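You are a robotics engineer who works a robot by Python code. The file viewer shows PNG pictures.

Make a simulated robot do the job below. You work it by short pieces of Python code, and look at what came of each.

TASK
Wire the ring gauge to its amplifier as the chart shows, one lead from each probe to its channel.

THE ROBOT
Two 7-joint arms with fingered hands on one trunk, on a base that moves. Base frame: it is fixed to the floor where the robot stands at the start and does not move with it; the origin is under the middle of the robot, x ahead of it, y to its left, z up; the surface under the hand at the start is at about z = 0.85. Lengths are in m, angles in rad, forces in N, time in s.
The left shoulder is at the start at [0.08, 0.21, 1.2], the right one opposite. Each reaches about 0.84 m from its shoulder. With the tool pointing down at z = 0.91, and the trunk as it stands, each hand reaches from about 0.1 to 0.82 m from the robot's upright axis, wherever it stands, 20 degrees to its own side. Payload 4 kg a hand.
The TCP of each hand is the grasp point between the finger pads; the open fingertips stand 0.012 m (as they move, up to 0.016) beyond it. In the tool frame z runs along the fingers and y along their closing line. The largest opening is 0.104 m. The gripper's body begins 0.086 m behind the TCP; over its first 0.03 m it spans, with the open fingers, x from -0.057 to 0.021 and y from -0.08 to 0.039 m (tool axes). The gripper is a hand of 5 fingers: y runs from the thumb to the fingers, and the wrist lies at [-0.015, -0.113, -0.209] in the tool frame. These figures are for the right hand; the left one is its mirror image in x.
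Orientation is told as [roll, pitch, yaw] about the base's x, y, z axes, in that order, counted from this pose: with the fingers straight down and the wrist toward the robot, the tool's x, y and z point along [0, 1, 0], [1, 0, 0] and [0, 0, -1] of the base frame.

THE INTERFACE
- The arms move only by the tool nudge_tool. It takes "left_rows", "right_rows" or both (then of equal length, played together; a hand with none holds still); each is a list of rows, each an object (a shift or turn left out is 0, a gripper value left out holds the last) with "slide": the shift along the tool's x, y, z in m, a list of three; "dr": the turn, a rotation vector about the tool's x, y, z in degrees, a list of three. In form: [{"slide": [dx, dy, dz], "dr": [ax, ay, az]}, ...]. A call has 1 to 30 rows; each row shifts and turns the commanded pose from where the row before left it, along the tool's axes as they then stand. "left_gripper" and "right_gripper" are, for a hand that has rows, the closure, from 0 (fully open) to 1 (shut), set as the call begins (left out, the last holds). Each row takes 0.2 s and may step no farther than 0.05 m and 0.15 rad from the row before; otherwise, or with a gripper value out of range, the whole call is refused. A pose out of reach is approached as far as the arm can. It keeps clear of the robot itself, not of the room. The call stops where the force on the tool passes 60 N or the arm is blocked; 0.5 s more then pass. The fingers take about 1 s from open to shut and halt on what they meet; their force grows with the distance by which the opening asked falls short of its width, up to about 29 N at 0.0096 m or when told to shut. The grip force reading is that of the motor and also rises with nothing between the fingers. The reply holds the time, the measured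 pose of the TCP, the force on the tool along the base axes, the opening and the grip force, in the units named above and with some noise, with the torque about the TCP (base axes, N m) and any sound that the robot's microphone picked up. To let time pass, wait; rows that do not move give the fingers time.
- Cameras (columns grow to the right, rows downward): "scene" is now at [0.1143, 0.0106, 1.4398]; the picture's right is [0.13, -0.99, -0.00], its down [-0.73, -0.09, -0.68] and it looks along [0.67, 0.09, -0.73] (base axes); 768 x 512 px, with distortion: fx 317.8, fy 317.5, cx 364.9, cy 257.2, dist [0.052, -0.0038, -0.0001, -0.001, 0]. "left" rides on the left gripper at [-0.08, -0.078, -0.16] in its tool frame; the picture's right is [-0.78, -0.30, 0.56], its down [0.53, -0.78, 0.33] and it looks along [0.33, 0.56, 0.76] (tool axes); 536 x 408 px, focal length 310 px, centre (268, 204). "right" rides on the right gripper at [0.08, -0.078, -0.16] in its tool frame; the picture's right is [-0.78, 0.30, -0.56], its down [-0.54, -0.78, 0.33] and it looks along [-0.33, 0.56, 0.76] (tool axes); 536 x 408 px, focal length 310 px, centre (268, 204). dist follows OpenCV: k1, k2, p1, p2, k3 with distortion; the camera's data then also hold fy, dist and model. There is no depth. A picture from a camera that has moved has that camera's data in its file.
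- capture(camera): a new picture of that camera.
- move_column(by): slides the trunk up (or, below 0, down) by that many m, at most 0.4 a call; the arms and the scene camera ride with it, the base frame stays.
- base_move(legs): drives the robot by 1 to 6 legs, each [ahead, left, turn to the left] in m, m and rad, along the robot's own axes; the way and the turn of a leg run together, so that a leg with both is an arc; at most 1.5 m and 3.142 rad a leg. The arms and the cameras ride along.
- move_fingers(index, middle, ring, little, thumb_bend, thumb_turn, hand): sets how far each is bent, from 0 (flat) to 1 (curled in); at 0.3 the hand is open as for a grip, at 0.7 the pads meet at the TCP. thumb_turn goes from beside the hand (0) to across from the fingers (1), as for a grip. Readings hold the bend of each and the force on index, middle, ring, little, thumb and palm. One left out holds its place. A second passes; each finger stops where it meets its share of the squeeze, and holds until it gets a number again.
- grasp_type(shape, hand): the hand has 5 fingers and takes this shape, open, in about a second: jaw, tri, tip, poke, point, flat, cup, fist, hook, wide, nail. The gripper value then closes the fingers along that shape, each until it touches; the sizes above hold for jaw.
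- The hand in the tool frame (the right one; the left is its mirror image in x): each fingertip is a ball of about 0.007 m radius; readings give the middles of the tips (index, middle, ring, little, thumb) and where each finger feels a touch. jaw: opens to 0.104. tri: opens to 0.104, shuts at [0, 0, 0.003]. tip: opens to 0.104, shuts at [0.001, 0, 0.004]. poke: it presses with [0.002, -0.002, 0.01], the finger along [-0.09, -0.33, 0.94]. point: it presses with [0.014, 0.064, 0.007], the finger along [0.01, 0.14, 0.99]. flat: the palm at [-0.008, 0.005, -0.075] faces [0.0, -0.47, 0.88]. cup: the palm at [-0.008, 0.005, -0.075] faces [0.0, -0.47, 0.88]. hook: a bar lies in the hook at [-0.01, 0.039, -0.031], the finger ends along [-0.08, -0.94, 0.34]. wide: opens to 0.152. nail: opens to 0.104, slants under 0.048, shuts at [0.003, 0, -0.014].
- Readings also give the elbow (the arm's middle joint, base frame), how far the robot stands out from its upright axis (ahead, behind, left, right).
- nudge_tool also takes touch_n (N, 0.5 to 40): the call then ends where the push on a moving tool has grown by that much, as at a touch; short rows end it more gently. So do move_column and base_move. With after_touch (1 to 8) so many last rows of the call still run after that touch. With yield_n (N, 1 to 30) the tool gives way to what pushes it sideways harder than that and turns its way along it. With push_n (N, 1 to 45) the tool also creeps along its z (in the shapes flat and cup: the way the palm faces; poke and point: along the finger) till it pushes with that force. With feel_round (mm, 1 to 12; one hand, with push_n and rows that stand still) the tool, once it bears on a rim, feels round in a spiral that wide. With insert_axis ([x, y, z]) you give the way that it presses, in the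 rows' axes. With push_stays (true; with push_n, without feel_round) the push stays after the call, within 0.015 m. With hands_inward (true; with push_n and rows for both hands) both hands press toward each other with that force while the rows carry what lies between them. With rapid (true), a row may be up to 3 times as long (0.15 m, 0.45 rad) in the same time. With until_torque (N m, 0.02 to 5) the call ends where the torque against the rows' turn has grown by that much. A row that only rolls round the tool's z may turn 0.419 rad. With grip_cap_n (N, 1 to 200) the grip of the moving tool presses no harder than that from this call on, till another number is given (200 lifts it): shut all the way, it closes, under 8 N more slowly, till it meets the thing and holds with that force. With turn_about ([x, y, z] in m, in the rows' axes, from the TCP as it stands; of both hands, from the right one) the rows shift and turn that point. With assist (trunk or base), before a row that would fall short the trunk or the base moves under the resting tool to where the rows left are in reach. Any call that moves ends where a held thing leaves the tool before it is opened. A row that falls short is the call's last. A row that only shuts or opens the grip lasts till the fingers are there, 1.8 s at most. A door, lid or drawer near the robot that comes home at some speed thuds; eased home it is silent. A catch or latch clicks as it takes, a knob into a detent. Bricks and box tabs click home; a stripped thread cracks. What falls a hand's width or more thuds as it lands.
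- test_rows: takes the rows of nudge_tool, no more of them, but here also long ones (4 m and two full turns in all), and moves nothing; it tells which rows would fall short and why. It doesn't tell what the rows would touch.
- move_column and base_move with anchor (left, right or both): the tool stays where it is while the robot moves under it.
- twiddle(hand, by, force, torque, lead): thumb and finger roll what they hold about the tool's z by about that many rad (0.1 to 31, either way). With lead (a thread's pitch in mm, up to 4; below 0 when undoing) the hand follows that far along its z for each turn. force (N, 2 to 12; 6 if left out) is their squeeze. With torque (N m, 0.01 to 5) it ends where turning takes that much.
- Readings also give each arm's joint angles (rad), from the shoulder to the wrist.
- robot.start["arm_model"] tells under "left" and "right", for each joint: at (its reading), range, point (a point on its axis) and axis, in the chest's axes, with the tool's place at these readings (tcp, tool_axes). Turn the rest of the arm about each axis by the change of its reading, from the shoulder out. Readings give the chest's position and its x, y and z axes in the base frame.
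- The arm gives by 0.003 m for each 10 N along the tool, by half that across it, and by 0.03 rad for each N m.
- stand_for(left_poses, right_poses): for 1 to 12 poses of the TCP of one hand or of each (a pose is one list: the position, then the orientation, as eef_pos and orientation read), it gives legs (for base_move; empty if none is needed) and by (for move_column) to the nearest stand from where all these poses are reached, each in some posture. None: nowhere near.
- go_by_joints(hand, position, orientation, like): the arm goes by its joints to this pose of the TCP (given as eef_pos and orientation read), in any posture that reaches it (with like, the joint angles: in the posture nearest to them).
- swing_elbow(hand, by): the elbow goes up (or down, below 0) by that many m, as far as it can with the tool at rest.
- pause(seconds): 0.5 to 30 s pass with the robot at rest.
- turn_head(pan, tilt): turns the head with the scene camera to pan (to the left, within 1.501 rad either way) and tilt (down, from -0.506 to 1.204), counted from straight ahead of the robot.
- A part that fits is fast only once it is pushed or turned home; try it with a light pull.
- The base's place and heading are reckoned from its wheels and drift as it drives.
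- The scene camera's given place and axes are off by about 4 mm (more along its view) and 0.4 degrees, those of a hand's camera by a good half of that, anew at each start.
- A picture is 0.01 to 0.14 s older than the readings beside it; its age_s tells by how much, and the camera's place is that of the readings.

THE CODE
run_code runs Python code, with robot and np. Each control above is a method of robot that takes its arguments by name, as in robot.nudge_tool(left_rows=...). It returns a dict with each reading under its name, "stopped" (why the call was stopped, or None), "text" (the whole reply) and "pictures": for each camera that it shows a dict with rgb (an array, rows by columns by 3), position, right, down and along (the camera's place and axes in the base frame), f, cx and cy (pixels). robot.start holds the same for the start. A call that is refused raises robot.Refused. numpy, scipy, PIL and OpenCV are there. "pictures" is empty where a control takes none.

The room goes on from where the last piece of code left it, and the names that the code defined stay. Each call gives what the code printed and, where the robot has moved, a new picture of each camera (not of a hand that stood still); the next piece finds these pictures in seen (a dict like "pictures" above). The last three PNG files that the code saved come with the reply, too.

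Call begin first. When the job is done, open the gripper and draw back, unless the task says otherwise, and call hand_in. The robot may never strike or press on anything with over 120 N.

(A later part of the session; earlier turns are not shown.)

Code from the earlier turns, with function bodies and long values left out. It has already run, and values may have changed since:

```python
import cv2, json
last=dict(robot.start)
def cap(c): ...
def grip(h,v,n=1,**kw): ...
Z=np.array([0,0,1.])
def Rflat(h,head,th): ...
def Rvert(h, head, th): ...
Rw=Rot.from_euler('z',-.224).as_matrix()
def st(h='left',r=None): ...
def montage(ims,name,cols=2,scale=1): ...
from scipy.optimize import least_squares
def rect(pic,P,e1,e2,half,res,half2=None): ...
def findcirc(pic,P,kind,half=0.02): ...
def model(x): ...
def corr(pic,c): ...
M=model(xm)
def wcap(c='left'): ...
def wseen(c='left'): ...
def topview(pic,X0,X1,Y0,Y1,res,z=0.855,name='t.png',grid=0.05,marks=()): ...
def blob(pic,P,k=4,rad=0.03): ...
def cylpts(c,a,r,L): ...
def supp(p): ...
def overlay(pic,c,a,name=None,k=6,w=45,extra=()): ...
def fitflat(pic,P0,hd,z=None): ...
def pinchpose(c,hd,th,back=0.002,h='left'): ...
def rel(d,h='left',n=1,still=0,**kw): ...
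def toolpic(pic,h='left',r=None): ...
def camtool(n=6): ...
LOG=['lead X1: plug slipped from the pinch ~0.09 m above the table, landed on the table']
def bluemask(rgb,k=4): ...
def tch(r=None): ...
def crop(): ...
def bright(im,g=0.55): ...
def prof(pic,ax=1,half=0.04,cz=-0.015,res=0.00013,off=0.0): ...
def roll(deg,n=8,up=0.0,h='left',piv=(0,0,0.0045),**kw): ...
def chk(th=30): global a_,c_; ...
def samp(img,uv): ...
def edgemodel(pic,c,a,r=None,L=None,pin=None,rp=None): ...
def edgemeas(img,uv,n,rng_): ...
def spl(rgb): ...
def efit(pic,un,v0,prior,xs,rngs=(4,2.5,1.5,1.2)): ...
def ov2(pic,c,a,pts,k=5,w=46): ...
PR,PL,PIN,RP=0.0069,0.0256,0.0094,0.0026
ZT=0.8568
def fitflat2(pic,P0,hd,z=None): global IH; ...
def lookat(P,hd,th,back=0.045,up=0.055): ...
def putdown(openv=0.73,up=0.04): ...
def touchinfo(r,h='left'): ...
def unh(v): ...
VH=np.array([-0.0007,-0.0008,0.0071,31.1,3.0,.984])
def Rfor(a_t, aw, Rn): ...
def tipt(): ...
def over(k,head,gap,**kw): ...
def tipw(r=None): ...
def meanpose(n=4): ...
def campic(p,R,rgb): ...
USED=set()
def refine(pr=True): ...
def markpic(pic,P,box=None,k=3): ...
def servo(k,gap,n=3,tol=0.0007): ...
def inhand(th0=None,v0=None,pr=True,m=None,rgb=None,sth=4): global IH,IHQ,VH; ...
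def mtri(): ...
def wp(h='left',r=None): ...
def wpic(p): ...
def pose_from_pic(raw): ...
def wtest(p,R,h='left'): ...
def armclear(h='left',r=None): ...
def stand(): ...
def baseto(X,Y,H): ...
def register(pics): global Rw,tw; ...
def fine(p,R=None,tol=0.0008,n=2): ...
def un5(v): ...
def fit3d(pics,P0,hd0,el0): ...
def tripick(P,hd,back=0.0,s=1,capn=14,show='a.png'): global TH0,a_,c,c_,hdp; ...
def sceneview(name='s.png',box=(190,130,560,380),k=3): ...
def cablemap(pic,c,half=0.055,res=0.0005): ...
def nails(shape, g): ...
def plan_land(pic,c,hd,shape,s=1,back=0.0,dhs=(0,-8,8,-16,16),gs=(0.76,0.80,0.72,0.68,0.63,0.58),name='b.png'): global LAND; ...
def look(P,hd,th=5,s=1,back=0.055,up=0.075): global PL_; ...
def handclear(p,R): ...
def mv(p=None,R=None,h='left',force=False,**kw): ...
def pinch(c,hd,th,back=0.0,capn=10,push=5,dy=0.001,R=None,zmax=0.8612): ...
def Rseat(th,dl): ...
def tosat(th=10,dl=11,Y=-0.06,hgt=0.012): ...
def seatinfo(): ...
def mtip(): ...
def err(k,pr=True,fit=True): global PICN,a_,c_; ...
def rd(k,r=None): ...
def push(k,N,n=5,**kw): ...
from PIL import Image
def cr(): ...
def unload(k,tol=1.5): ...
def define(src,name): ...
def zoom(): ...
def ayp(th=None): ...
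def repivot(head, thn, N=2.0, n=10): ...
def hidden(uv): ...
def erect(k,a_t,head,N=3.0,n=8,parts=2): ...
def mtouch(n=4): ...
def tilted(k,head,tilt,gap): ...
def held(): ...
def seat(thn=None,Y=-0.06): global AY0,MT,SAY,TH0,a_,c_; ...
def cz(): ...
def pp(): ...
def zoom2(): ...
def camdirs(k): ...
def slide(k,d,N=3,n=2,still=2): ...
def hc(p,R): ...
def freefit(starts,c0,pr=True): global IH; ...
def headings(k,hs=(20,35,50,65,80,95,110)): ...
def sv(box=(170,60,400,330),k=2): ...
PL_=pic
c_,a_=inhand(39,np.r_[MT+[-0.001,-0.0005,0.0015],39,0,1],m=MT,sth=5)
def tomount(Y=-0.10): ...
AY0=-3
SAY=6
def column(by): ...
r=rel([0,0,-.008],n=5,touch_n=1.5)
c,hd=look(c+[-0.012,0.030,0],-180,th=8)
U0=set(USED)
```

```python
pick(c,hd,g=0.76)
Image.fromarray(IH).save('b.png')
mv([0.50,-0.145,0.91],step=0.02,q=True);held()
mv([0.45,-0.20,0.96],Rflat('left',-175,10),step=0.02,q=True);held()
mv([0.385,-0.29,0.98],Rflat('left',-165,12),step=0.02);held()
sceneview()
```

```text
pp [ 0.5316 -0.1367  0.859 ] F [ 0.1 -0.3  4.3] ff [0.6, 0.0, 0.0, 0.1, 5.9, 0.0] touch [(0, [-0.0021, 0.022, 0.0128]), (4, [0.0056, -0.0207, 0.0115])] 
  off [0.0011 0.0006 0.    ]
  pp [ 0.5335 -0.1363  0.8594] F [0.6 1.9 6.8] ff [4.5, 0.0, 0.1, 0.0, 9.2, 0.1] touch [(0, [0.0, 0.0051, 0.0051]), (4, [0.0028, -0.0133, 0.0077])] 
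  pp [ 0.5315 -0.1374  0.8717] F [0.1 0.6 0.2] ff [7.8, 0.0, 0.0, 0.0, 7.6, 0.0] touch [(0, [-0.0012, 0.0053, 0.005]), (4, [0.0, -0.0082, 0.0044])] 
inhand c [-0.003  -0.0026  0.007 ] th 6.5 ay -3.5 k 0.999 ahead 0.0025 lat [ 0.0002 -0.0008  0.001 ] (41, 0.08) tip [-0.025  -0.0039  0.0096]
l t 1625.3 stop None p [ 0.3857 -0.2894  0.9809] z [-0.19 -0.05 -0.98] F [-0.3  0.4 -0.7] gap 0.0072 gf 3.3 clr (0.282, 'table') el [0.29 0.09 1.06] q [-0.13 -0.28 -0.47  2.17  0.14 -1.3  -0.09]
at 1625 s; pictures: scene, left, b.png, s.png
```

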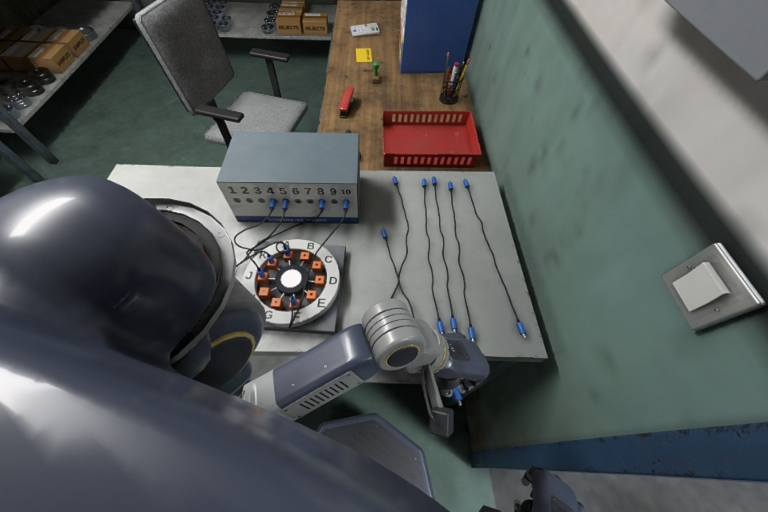

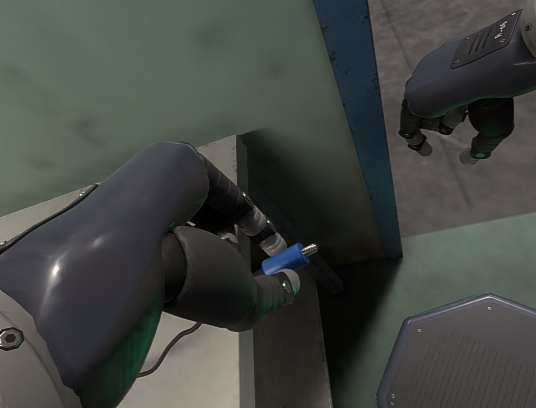

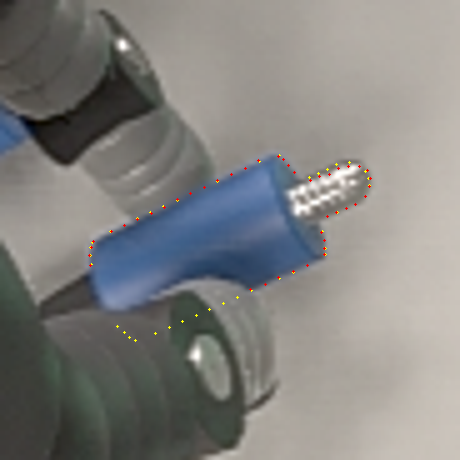

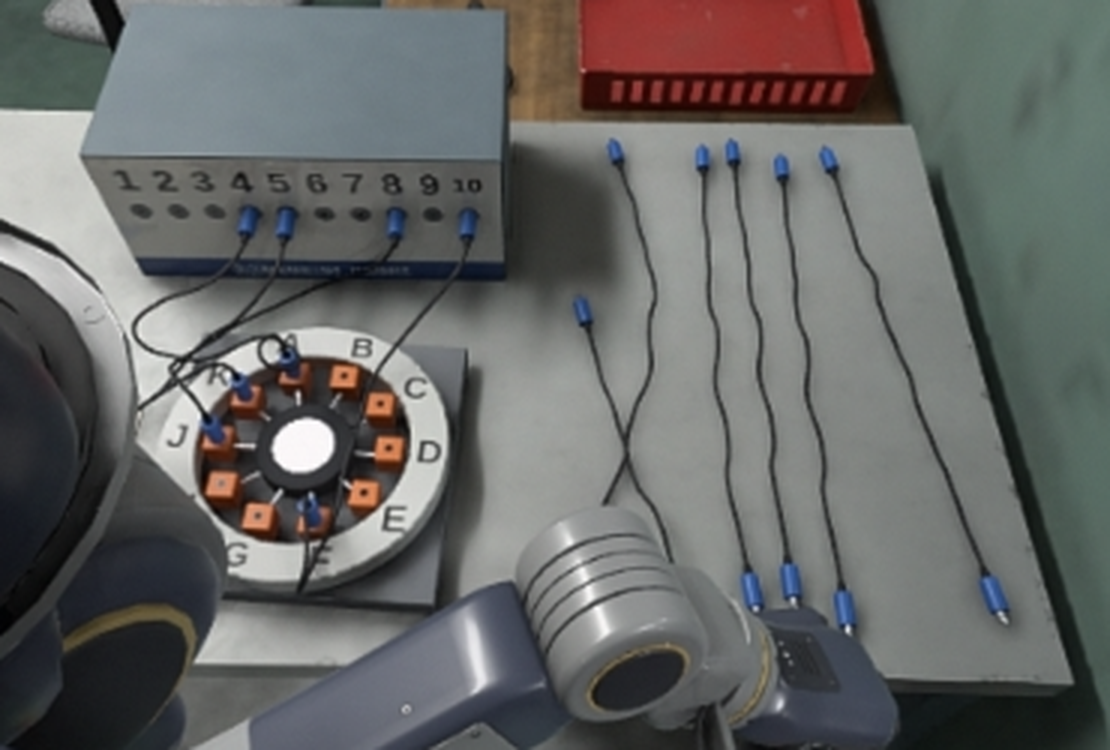

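```python
mv([0.52,-0.22,1.07],Rflat('left',-135,10),step=0.025,q=True);held()
mv([0.68,-0.10,1.08],Rflat('left',-100,10),step=0.025,q=True);held()
mv([0.79,-0.04,1.045],Rflat('left',-90,10),step=0.025,q=True);held()
CAPS=globals().get('CAPS');print(CAPS)
seatedge(43,-0.03)
```

```text
3
inhand c [-0.002  -0.002   0.0081] th 3.1 ay -1.3 k 0.999 ahead -0.0009 lat [0.     0.0006 0.0011] (35, 0.17) tip [-0.0242 -0.0025  0.0093]
  pp [ 0.8586 -0.0271  1.02  ] F [ 0.1 -0.5  1.6] ff [3.7, 0.0, 0.0, 0.0, 3.7, 0.1] touch [(0, [-0.0005, 0.005, 0.0054]), (4, [0.0005, -0.0088, 0.0054])] stopped in row 9 (left hand): the force on the tool changed by as much as was asked; the c
  pp [ 0.8569 -0.0266  1.0188] F [ 0.  -1.2  2.3] ff [4.4, 0.0, 0.0, 0.1, 3.8, 0.1] touch [(0, [-0.0012, 0.005, 0.0053]), (4, [0.0002, -0.009, 0.0042])] 
  pp [ 0.8575 -0.0258  1.0193] F [0.  0.  0.7] ff [4.3, 0.0, 0.0, 0.0, 3.9, 0.0] touch [(0, [-0.0004, 0.0052, 0.005]), (4, [0.0004, -0.0086, 0.0039])] 
  pp [ 0.8584 -0.0255  1.0194] F [0.1 0.4 1. ] ff [4.0, 0.0, 0.0, 0.0, 4.3, 0.1] touch [(0, [-0.0003, 0.0047, 0.0048]), (4, [0.0021, -0.0085, 0.0039])] 
  pp [ 0.8577 -0.0255  1.0195] F [1.5 0.2 2.2] ff [4.4, 0.1, 0.0, 0.0, 3.9, 0.0] touch [(0, [-0.0001, 0.0049, 0.0052]), (4, [-0.0003, -0.0088, 0.0038])] 
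inhand c [-0.0023 -0.0036  0.0068] th 42.9 ay 1.5 k 1.001 ahead 0.0029 lat [-0.0001 -0.0019  0.    ] (32, 0.23) tip [-0.0185 -0.003   0.0219]
  plug at [ 0.8543 -0.0295  1.0179] [ 0.0319 -0.9995  0.0083]
  pp [ 0.8593 -0.0256  1.0179] F [-0.2 -0.1  2.5] ff [5.0, 0.0, 0.1, 0.0, 4.3, 0.0] touch [(0, [-0.0012, 0.0052, 0.0056]), (4, [-0.0006, -0.0095, 0.0032])] 
  pp [ 0.8596 -0.0258  1.0173] F [ 0.1 -0.3  5.1] ff [5.3, 0.1, 0.0, 0.0, 5.0, 0.0] touch [(0, [-0.0006, 0.0045, 0.0052]), (4, [-0.0002, -0.0086, 0.0041])] 
  pp [ 0.8597 -0.0258  1.0168] F [ 0.1 -0.7  6.5] ff [8.0, 0.1, 0.0, 0.1, 4.7, 0.1] touch [(0, [0.0007, 0.0074, 0.0068]), (4, [-0.0014, -0.009, 0.0029])] 
  t 1650.1 gap 0.0075 ff [7.8, 0.0, 0.0, 0.0, 7.8, 0.0] touch [(0, [-0.0009, 0.0055, 0.0041]), (4, [0.0011, -0.0089, 0.0036])] tips [0.0, 0.0094, 0.004] [0.0005, -0.0156, 0.0035] F [-0.1  0.6 -1.2]
MT [-0.0002 -0.0019  0.0045] [-0.0006 -0.0025  0.0038]
inhand c [-0.0023 -0.0032  0.0082] th 42.6 ay 0.4 k 0.999 ahead 0.0040 lat [ 0.0009 -0.0013  0.001 ] (37, 0.24) tip [-0.0186 -0.003   0.0232]
at 1652 s; pictures: scene, left, b.png
```

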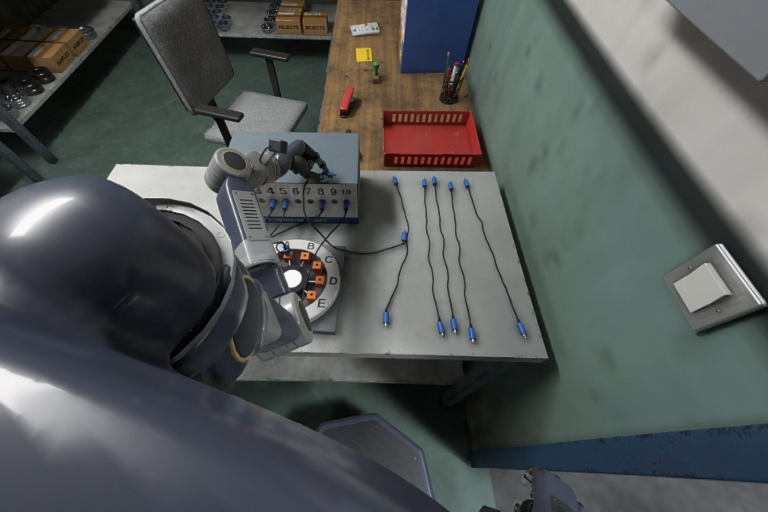

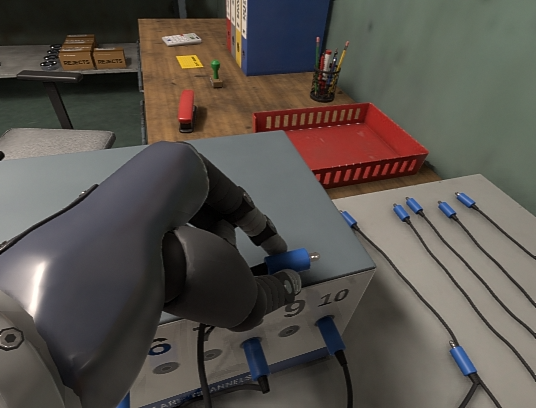

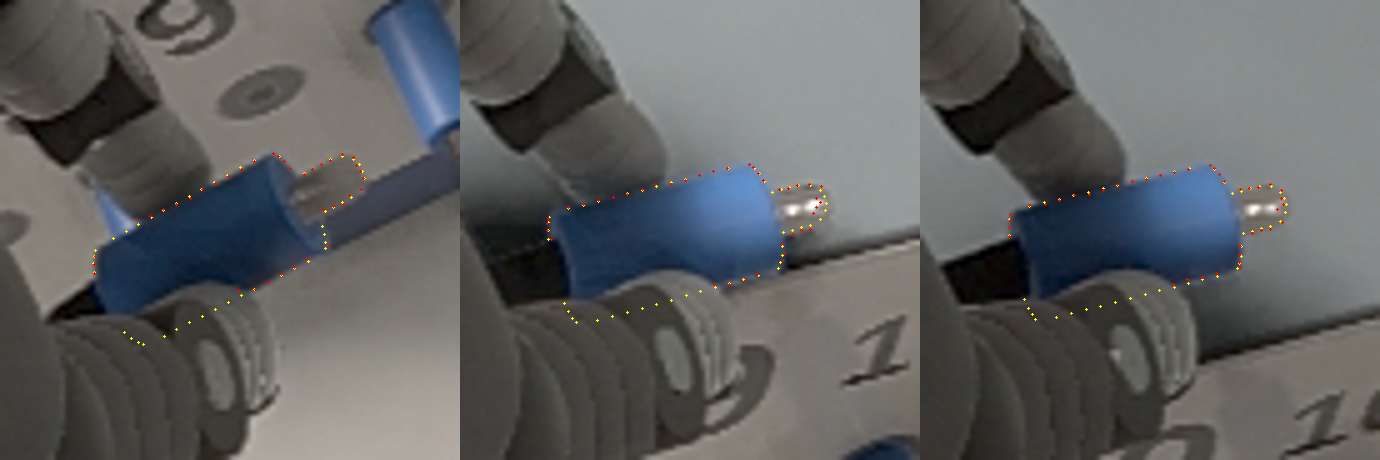

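```python
mv([0.78,-0.02,1.06],step=0.02,q=True);held()
mv([0.70,0.11,1.13],Rflat('left',-92,0),step=0.025,q=True);held()
MODE='p'
mv([0.63,0.08,1.04],Rflat('left',-100,-12),step=0.025,q=True);held()
p,R=over('H',68,0.04);mv(p,R,step=0.02);held()
MT=mtouch(3).mean(0);tch();refine();e=err('H')
Image.fromarray(markpic(PICN,[M[j] for j in 'ABCDEFGHJK'],box=(180,130,500,400))).save('b.png')
```

```text
l t 1661.2 stop None p [0.6093 0.1085 0.9668] z [ 0.28  0.69 -0.67] F [-0.3 -0.1 -0.9] gap 0.0057 gf 6.7 clr (0.27, 'table') el [ 0.18 -0.1   1.14] q [ 1.18 -0.74 -0.21  2.16 -0.1  -0.43 -1.12]
  t 1662.2 gap 0.0071 ff [7.7, 0.0, 0.1, 0.0, 7.8, 0.0] touch [(0, [-0.0017, 0.005, 0.006]), (4, [0.0, -0.0088, 0.0046])] tips [0.0, 0.0094, 0.004] [-0.0003, -0.0147, 0.0026] F [ 0.   0.1 -0.5]
refine ['C', 'D', 'E', 'G', 'H', 6, 7] [-0.0017 -0.0014 -0.      0.0015 -0.0012  0.0015] res 0.15
  tip-hole mm [-2.1 -0.6 40.5] axis [-0.052 -0.044 -0.998] th 38.9 ay -1.8 (39, 0.12) by readings [-3.3 -0.3 42. ]
at 1662 s; pictures: scene, left, b.png
```

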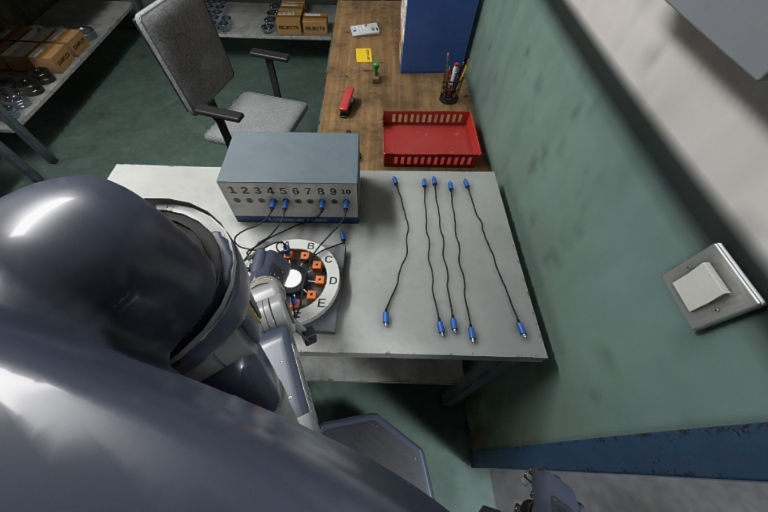

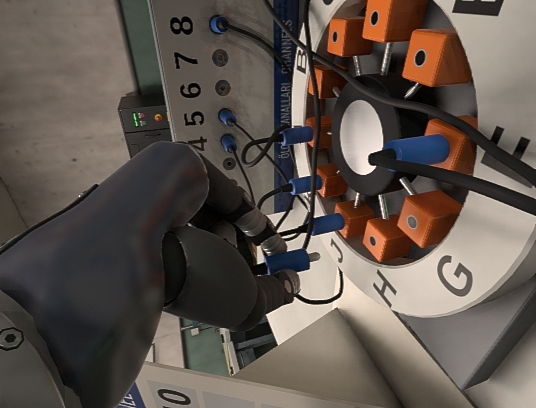

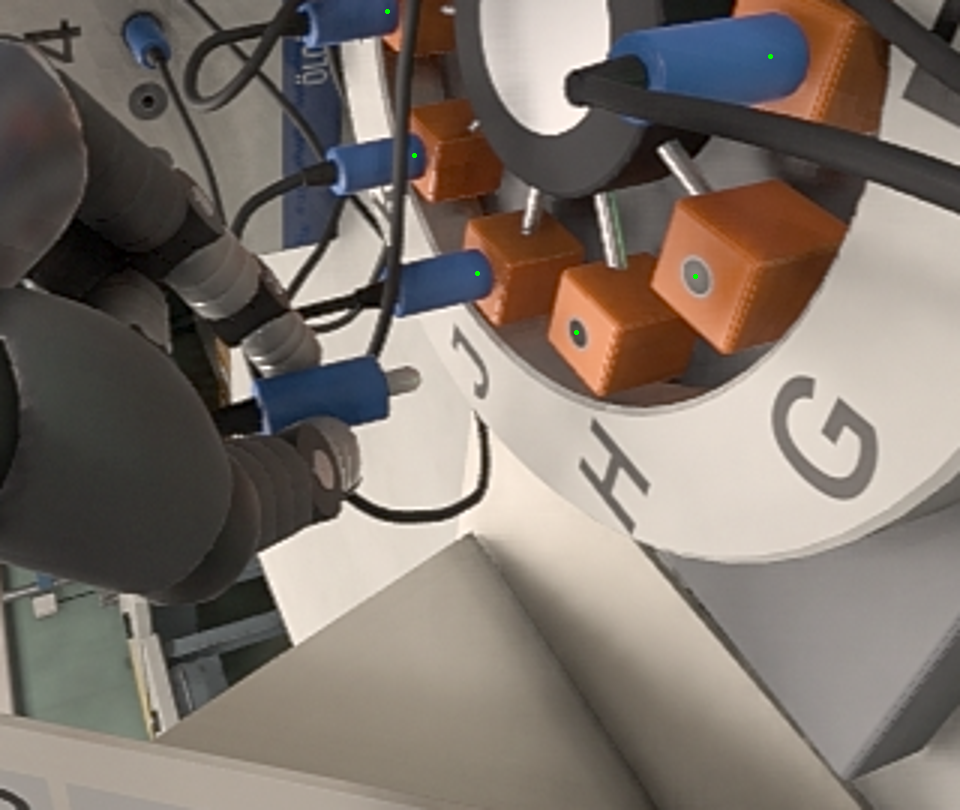

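```python
TH0=VH[3]
r=plugin('H',68);st()
```

```text
tip-hole mm [-1.  -3.7 12.6] axis [ 0.001 -0.001 -1.   ] th 38.8 ay -1.6 (40, 0.16) by readings [-1.8 -3.3 12.7]
  tip-hole mm [2.2 1.5 7. ] axis [-0.007  0.001 -1.   ] th 38.6 ay -2.0 (39, 0.15) by readings [2.  1.7 8.5]
  tip-hole mm [-0.2  0.4  3.2] axis [-0.008  0.01  -1.   ] th 39.1 ay -2.2 (36, 0.15) by readings [-0.8  1.   4.4]
  rd [ 0.2  0.6 -1.2] F [-0.4 -0.1  1.4] ff 7.6 7.9 tips [0.0, 0.0094, 0.004] [-0.0003, -0.0147, 0.0026]  []
  middle: view -0.8 across 0.3 depth 1.5 mm; lean across -1.3, th 42.3 (36, 0.17)
  rd [-0.5  1.4 -3.5] F [-0.3 -0.2  3.2] ff 9.1 9.5 tips [0.0, 0.0094, 0.004] [-0.0003, -0.0147, 0.0026]  []
  middle: view 0.0 across 0.3 depth 2.9 mm; lean across -0.9, th 42.2 (33, 0.16)
  rd [-0.5  1.4 -3.5] F [-0.5 -0.4  4.3] ff 9.0 9.4 tips [0.0, 0.0094, 0.004] [-0.0003, -0.0147, 0.0026]  []
  middle: view 0.8 across 0.6 depth 3.5 mm; lean across -0.9, th 41.1 (33, 0.11)
  rd [-0.7 -3.  -9.8] F [-1.6 -3.1  5. ] ff 10.3 0.0 tips [-0.0047, 0.0011, 0.0017] [-0.003, -0.0078, 0.0021]  []
  rd [ -2.7  -4.7 -13.6] F [-4.8 -8.4  8.5] ff 17.3 20.0 tips [-0.0015, 0.0022, 0.0022] [0.0003, -0.0072, 0.0012]  []
  rd [ -1.8  -4.1 -15.8] F [ -6.2 -10.4  13. ] ff 17.5 24.4 tips [-0.0015, 0.0022, 0.0022] [0.0017, -0.0067, 0.0008]  []
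not home
l t 1674.9 stop None p [0.6093 0.1033 0.9085] z [ 0.31  0.72 -0.62] F [ -7.6 -10.8  13.7] gap 0.0036 gf 22.1 clr (0.199, 'table') el [ 0.19 -0.11  1.14] q [ 1.22 -0.73 -0.22  1.91 -0.15 -0.12 -1.1 ]
at 1675 s; pictures: scene, left, b.png
```

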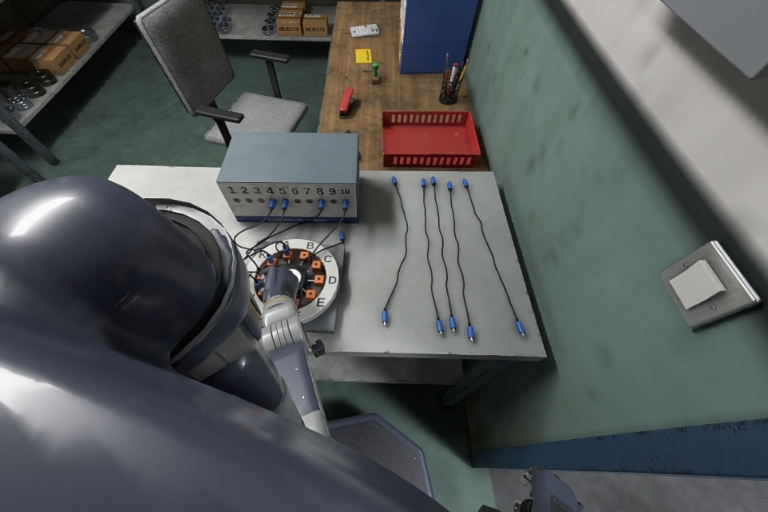

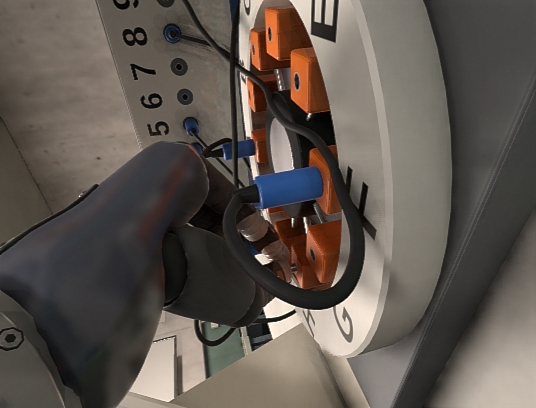

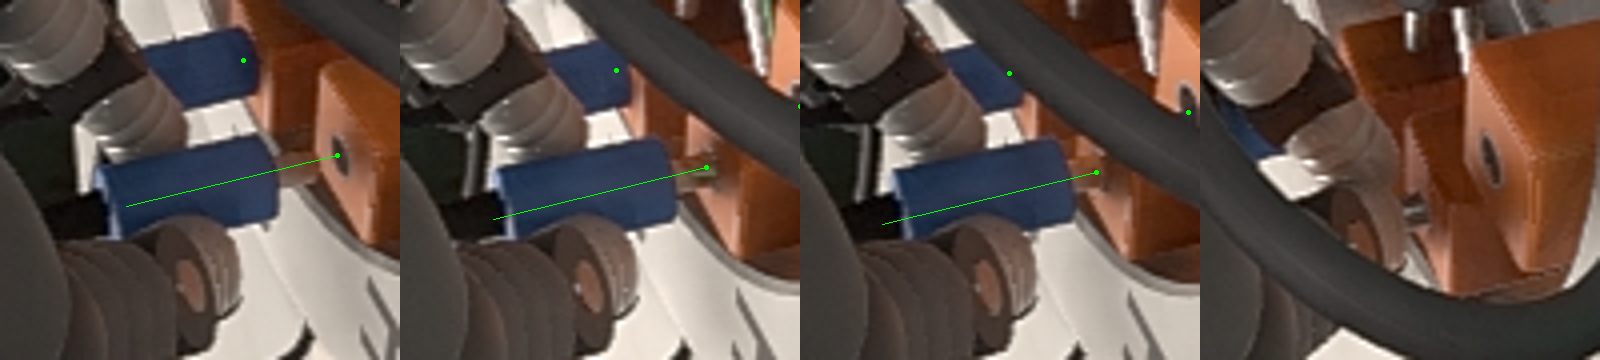

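```python
F=Rw@np.array(last['left_contact_force']);d=F/np.linalg.norm(F);print(F)
r=rel(d*0.007,n=4,still=1,grip_cap_n=5);touchinfo(r)
i0=cv2.resize(bright(cap('left')['rgb'][200:320,220:350],0.7),(520,480),interpolation=cv2.INTER_CUBIC)
r=rel(d*0.008,n=4,still=1);touchinfo(r)
i1=cv2.resize(bright(cap('left')['rgb'][200:320,220:350],0.7),(520,480),interpolation=cv2.INTER_CUBIC)
Image.fromarray(np.hstack([i0,i1])).save('b.png')
```

```text
[ -7.6375 -10.7944  13.7   ]
  pp [0.6096 0.1043 0.9046] F [-1.6 -3.9  3.2] ff [0.1, 0.0, 0.0, 0.1, 4.8, 0.0] touch [(4, [0.0014, -0.0043, 0.0052])] 
  pp [0.6065 0.1031 0.9107] F [-0.3  0.5 -0.2] ff [0.0, 0.0, 0.0, 0.0, 0.1, 0.0] touch [] stopped in row 5 (left hand): the held thing left the tool; the commanded pose is now the
at 1678 s; pictures: scene, left, b.png
```

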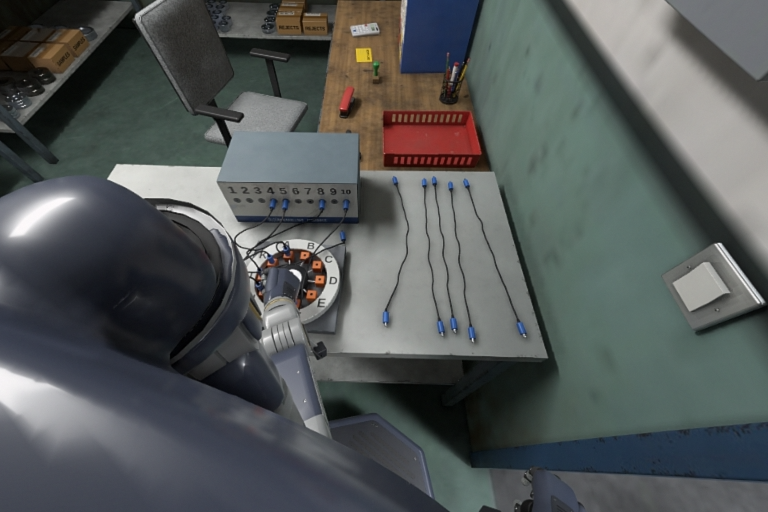

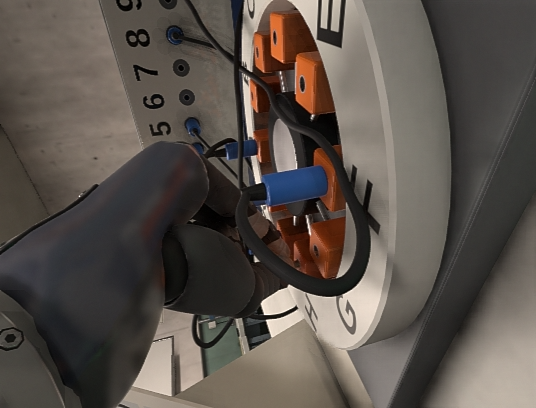

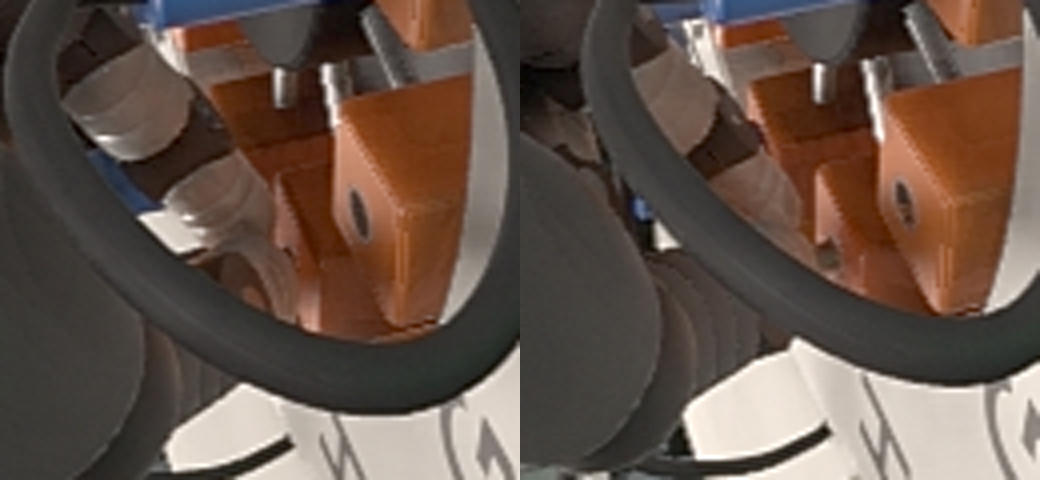

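```python
LOG.append('lead 2: first plug slipped out of the pinch while being pushed into H and tipped onto the gauge (~1-4 cm)')
r=rel([-0.003,-0.008,0.03],n=4);i0=bright(cap('left')['rgb'],0.75)
grip('left',0.78,n=2)
r=rel([0,0,0.06],n=4)
survey()
Image.fromarray(i0).save('b.png')
```

```text
refine ['D', 'E', 'G', 2, 3, 6, 7, 9] [-0.0006 -0.0006 -0.0007 -0.0003  0.0017  0.0011] res 0.13
at 1687 s; pictures: scene, left, t.png, b.png
```

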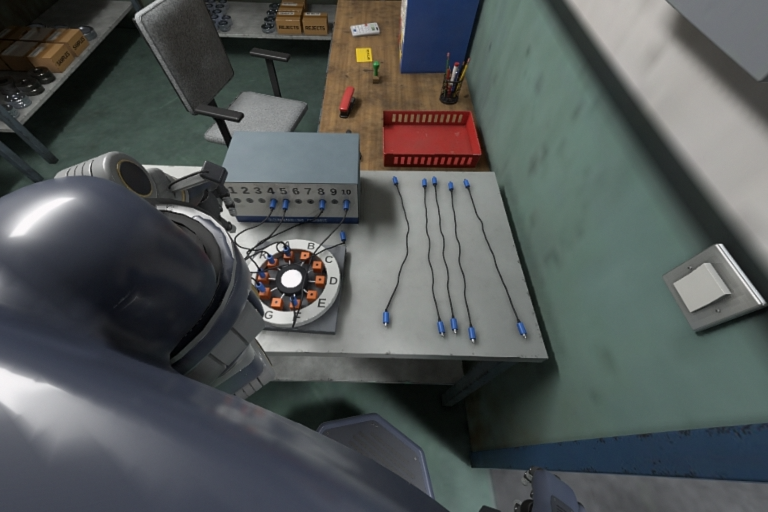

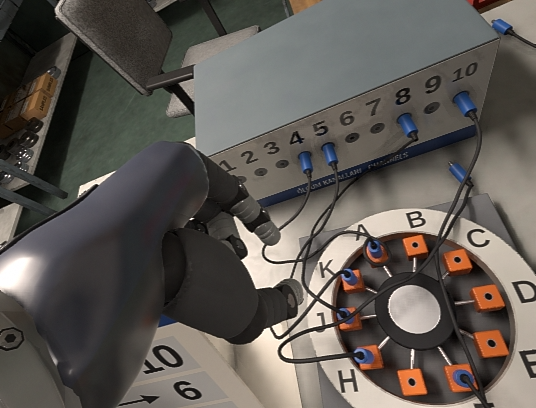

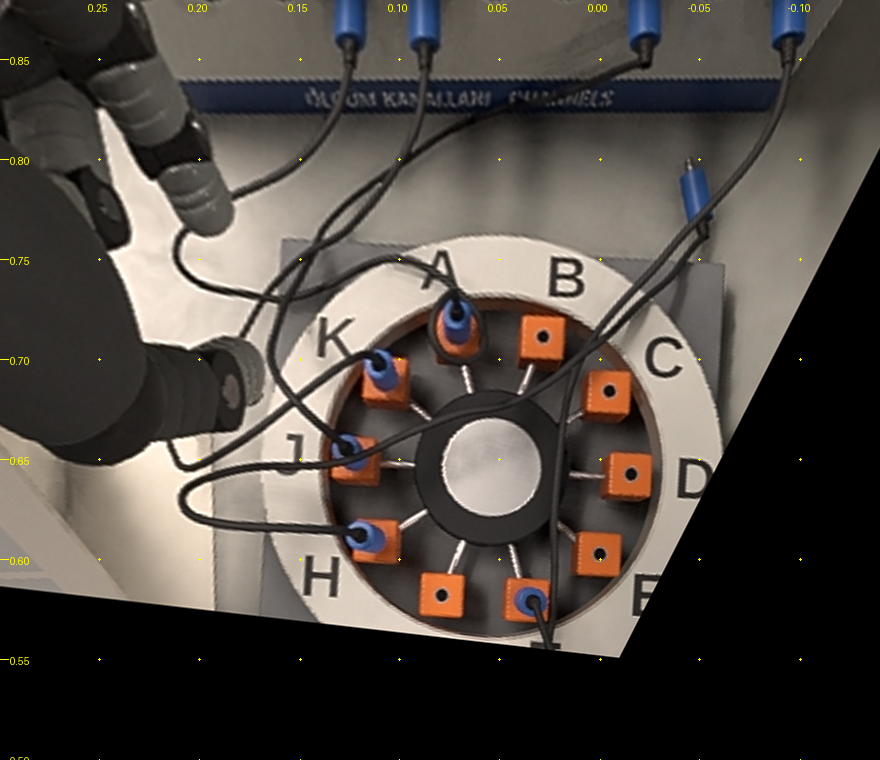

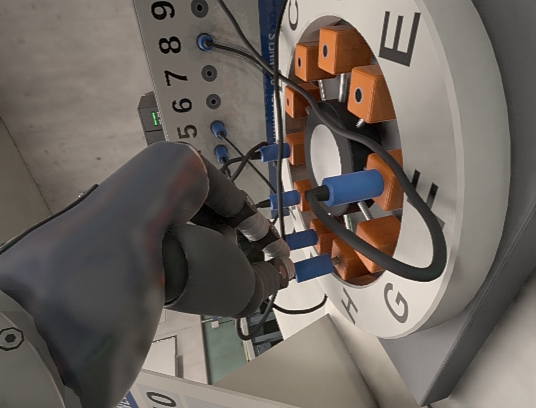

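```python
LOG.pop()
print(PL,PIN,PR)
grip('left',0.80,n=1)
mv([0.63,0.08,1.05],Rflat('left',-100,-12),step=0.025,q=True)
Rn=Rvert('left',68,40)
cw=M['H']+Z*(PL/2+0.005)
pn=cw-Rn@np.array([-0.0005,-0.0008,0.0048])
mv(pn-Rn[:,2]*0.02+Z*0.04,Rn,q=True);mv(pn-Rn[:,2]*0.02+Z*0.012,Rn,q=True)
p_,R_,PICN=refine()
Image.fromarray(markpic(PICN,[M[j] for j in 'ABCDEFGHJK'],box=(220,170,420,330),k=4)).save('b.png')
```

```text
0.0256 0.0094 0.0069
refine ['D', 'E', 'G', 6, 7] [-0.0015 -0.001  -0.0007  0.0014 -0.0005  0.0008] res 0.17
at 1693 s; pictures: scene, left, b.png
```

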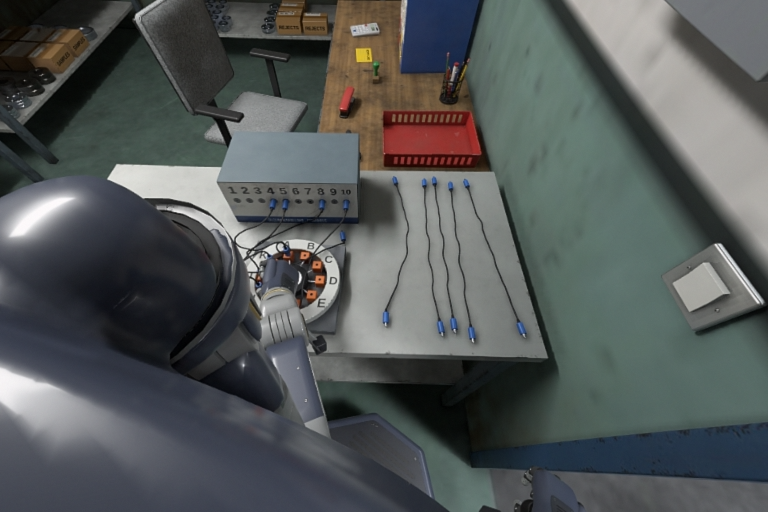

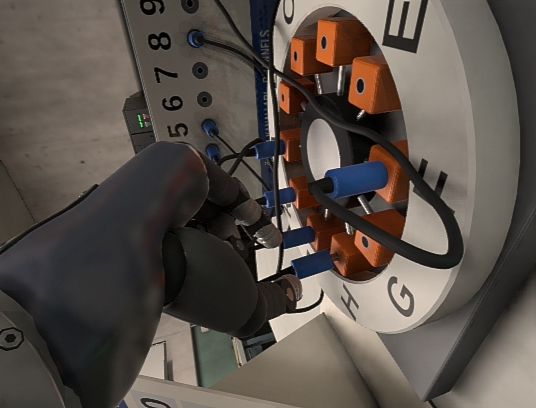

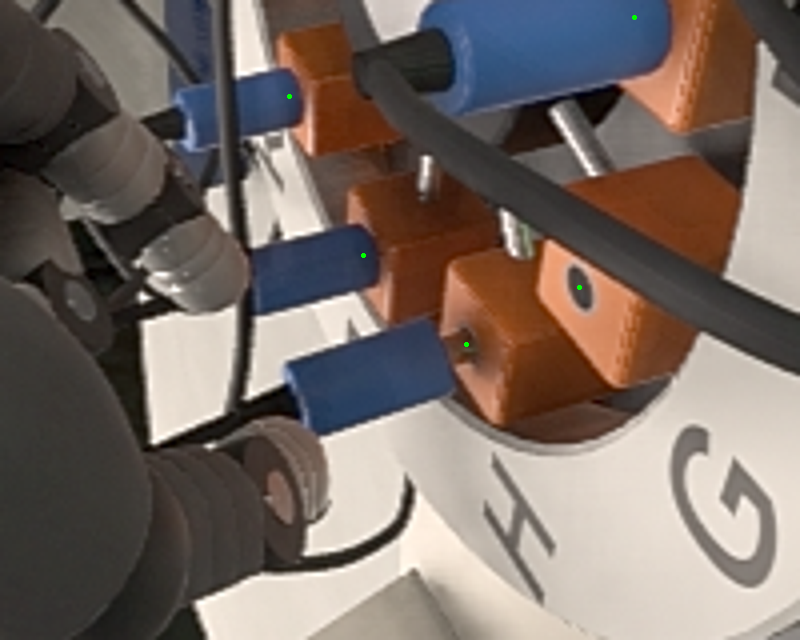

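```python
def standfit(k,pics,l0=(0,0.12),d0=0.004):
    aw=axisk(k);e1=np.array([1,0,0.]) if isinstance(k,str) else np.array([0,0,1.]);e2=np.array([0,1.,0])
    def un(v):
        a=aw-e1*v[0]-e2*v[1];a=a/np.linalg.norm(a)
        return M[k]+e1*v[3]+e2*v[4]+a*(v[2]-PIN-PL/2),a
    imgs=[spl(p['rgb']) for p in pics];v=np.r_[l0,d0,0,0]
    for rg in (4,3,2,1.5):
        T_=[]
        for p,img in zip(pics,imgs):
            uv,n=edgemodel(p,*un(v));off,wt=edgemeas(img,uv,n,rg);T_.append((uv+off[:,None]*n,n,wt))
        g=lambda v:np.r_[np.concatenate([((edgemodel(p,*un(v))[0]-t)*n).sum(1)*wt/0.5 for p,(t,n,wt) in zip(pics,T_)]),v[3]/0.0003,v[4]/0.0003]
        v=least_squares(g,v,loss='cauchy',x_scale=[.03,.03,.001,.001,.001]).x
    c,a=un(v);print('stand lean',np.degrees(v[:2]),'depth',v[2],'off',v[3:],'c',c)
    montage([ov2(p,c,a,t[0][t[2]>0]) for p,t in zip(pics,T_)],'a.png',len(pics))
    return c,a
cw,aw_=standfit('H',[SV,PICN],l0=(0,0.15),d0=0.005)
```

```text
stand lean [1.8607 7.0921] depth 0.004425319935952542 off [0.0002 0.0002] c [0.6107 0.1153 0.913 ]
at 1693 s; pictures: a.png
```

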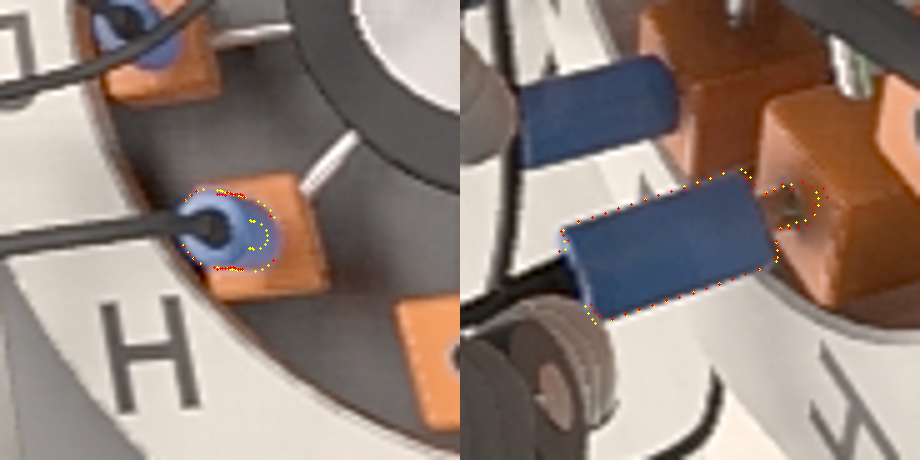

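```python
def retake(k,cw,Rn,ct=(-0.0005,-0.0012,0.0042),th=40,cap=9):
    global c_,a_,VH,TH0,AY0,SAY,MT
    aw=axisk(k);ct=np.array(ct)
    pn=cw-aw*0.001-Rn@ct
    mv(pn-Rn[:,2]*0.012,Rn,astep=0.05,step=0.01,q=True,force=True);fine(pn-Rn[:,2]*0.012,Rn)
    mv(pn,Rn,step=0.004,q=True,force=True);fine(pn,Rn)
    i0=zoomk(k) if False else None
    r=grip('left',1.0,n=3,grip_cap_n=cap);touchinfo(r)
    MT=mtouch(3).mean(0);TH0=th;AY0=0;SAY=5
    c_,a_=inhand(th,np.r_[Rn.T@(cw-pn),th,0,1],m=MT,sth=4);AY0=VH[4]
retake('H',cw,Rn)
o,v,u=cerr('H');Image.fromarray(np.hstack([IH[:360],zoomk('H')])).save('b.png')
```

```text
pp [0.6112 0.1157 0.9147] F [-0.3  0.3  0.1] ff [7.5, 0.0, 0.0, 0.0, 8.0, 0.1] touch [(0, [-0.0008, 0.0082, 0.0032]), (4, [0.0003, -0.0054, 0.0027])] 
inhand c [-0.0004  0.0001  0.0038] th 34.1 ay -3.6 k 1.000 ahead 0.0006 lat [ 0.0004 -0.0006  0.0005] (32, 0.16) tip [-0.0187 -0.0013  0.0162]
  middle: view 3.8 across 0.4 depth 4.2 mm; lean across -1.5, th 40.1 (35, 0.22)
at 1700 s; pictures: scene, left, b.png
```

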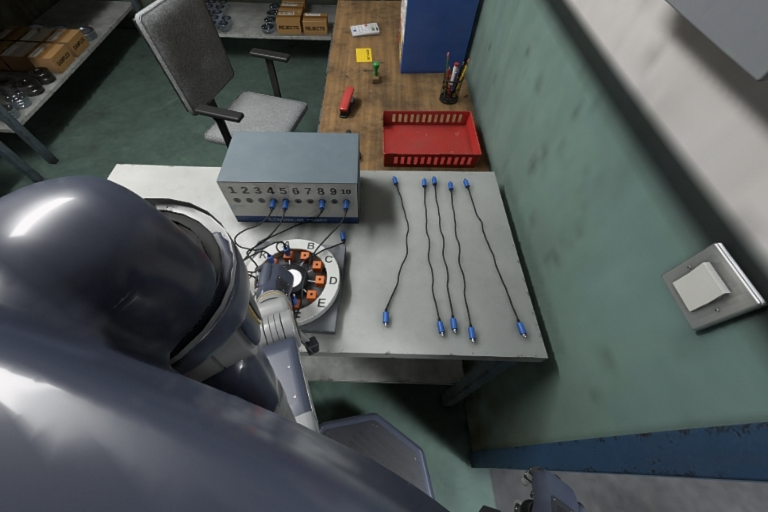

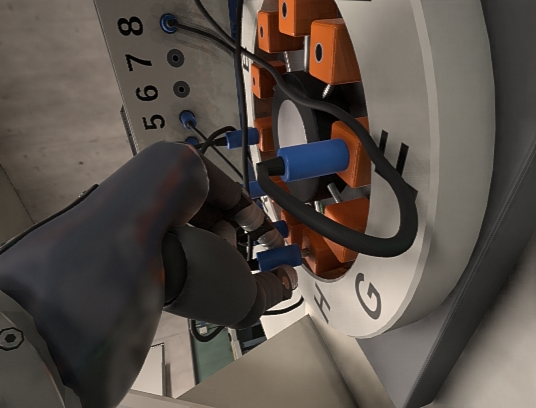

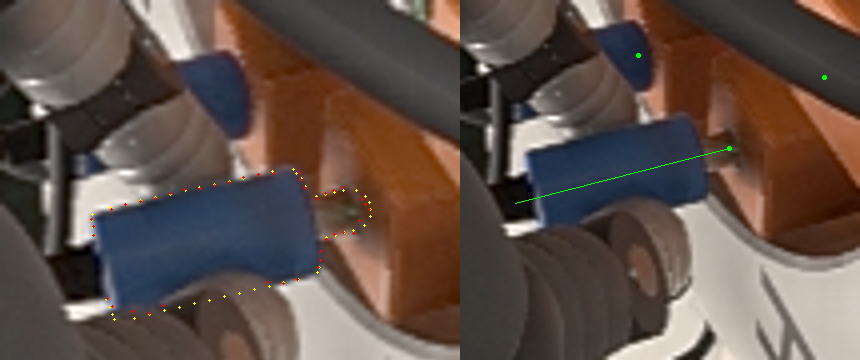

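```python
ims=[]
slide('H',-v*0.0022-u*0.0003,N=3,n=3,still=1);o,v,u=cerr('H');ims.append(zoomk('H'))
r=push('H',6,n=5,grip_cap_n=11);o,v,u=cerr('H');ims.append(zoomk('H'))
Image.fromarray(np.hstack(ims)).save('b.png')
```

```text
rd [-2.3  0.3 -3.2] F [1.  1.8 3.2] ff 8.6 7.9 tips [-0.0004, 0.0118, 0.0041] [0.0002, -0.0109, 0.0035]  []
  middle: view 2.0 across 0.9 depth 4.1 mm; lean across -1.8, th 38.3 (32, 0.22)
  rd [-1.7 -0.8 -5.3] F [0.8 0.5 5. ] ff 10.5 10.2 tips [-0.0013, 0.0126, 0.0033] [0.0002, -0.0109, 0.0035]  []
  middle: view -1.0 across -0.5 depth 3.7 mm; lean across -1.5, th 35.6 (32, 0.25)
at 1702 s; pictures: scene, b.png
```

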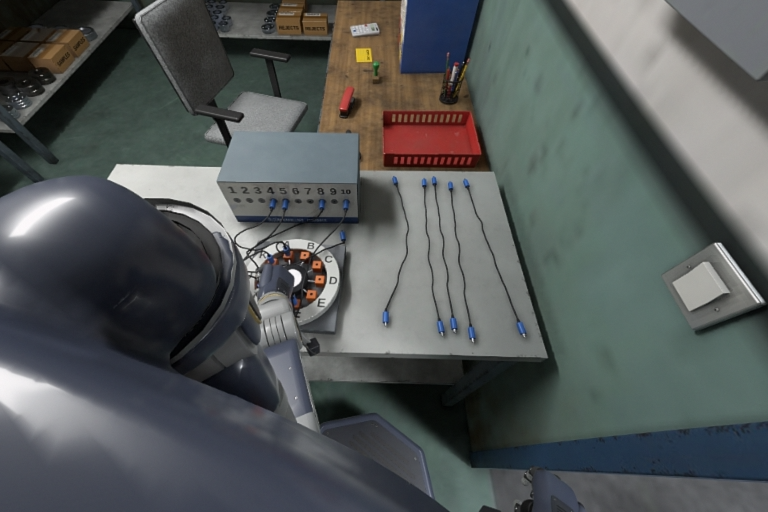

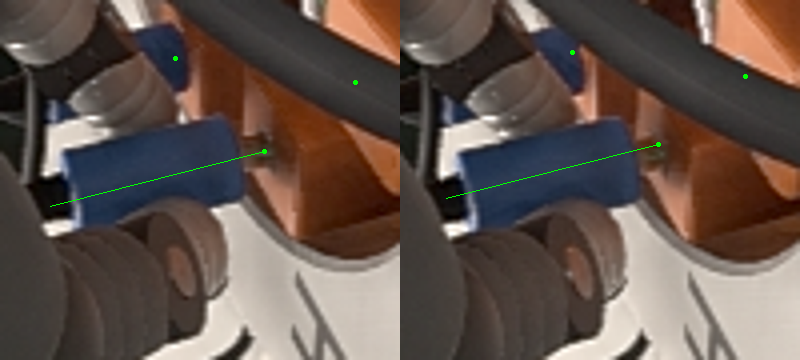

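```python
def home(k,ims):
    ok=False
    for N,cp in ((8,13),(10,16),(12,19),(14,21),(16,22)):
        r=push(k,N,n=5,grip_cap_n=cp)
        if 'heard' in r: break
        t=np.array(r['left_fingertips'])
        if t[0][1]-t[4][1]<0.014: print('  pinch collapsed');unload(k);break
    ok='snap' in str(r.get('heard'))
    ims.append(cv2.resize(bright(cap('left')['rgb'][215:305,240:340],0.75),(400,360),interpolation=cv2.INTER_CUBIC))
    return ok
ims=[];print(home('H',ims));Image.fromarray(np.hstack(ims)).save('b.png')
```

```text
rd [-1.8 -0.6 -5.8] F [0.2 0.9 6.8] ff 11.6 11.5 tips [-0.0014, 0.0117, 0.0039] [0.0002, -0.0109, 0.0035]  []
  rd [-1.6 -1.2 -6.4] F [1.2 0.6 8.2] ff 15.1 14.8 tips [-0.0014, 0.0117, 0.0039] [0.0007, -0.0108, 0.0035]  []
  rd [-1.6  1.1 -9.2] F [0.3 0.7 9.4] ff 17.2 17.3 tips [-0.0007, 0.0128, 0.0032] [-0.0005, -0.0113, 0.0026]  [('heard', 'snap')]
     ['heard: snap']
True
at 1706 s; pictures: scene, left, b.png
```

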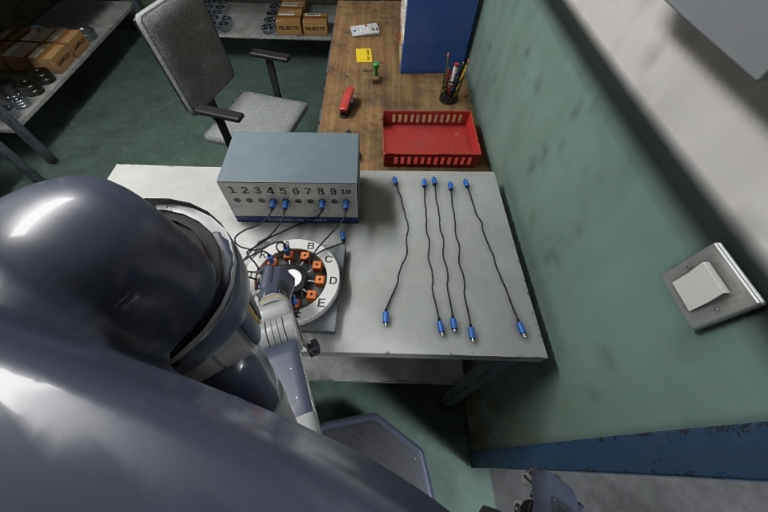

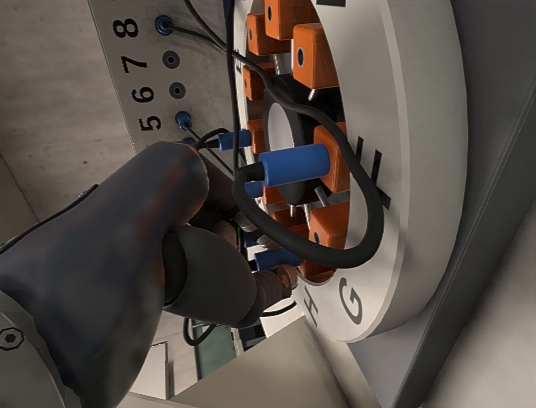

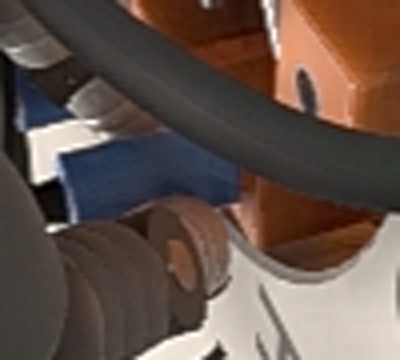

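```python
letgo('H',0.80)
mv([0.66,0.03,1.05],Rflat('left',-95,-10),q=True);grip('left',0.76,n=1)
mv([0.74,-0.03,1.01],Rflat('left',-45,8),q=True)
p_,R_,P1=refine()
mv([0.73,-0.10,0.99],Rflat('left',0,8),q=True)
p_,R_,P2=refine()
a=topview(P1,0.70,0.87,-0.14,0.03,0.0004,z=0.862,name=None);b=topview(P2,0.70,0.87,-0.14,0.03,0.0004,z=0.862,name=None)
Image.fromarray(np.hstack([a,b])).save('t.png')
```

```text
rd [-3.   0.9 -8.2] F [ 0.5  0.5 -0. ] ff 16.9 17.0 tips [-0.0011, 0.0113, 0.0032] [-0.0024, -0.0107, 0.0032]  []
  t 1713.4 gap 0.0197 ff [0.0, 0.1, 0.0, 0.0, 0.0, 0.0] touch [] tips [0.0003, 0.0165, 0.004] [0.0001, -0.0183, 0.003] F [-1.  -0.1  0.2]
refine ['C', 'D', 1, 2, 3, 6, 7, 9] [ 0.0003 -0.     -0.0017  0.0002 -0.0015  0.0023] res 0.15
refine [] [0. 0. 0. 0. 0. 0.] res None
at 1723 s; pictures: scene, left, t.png
```

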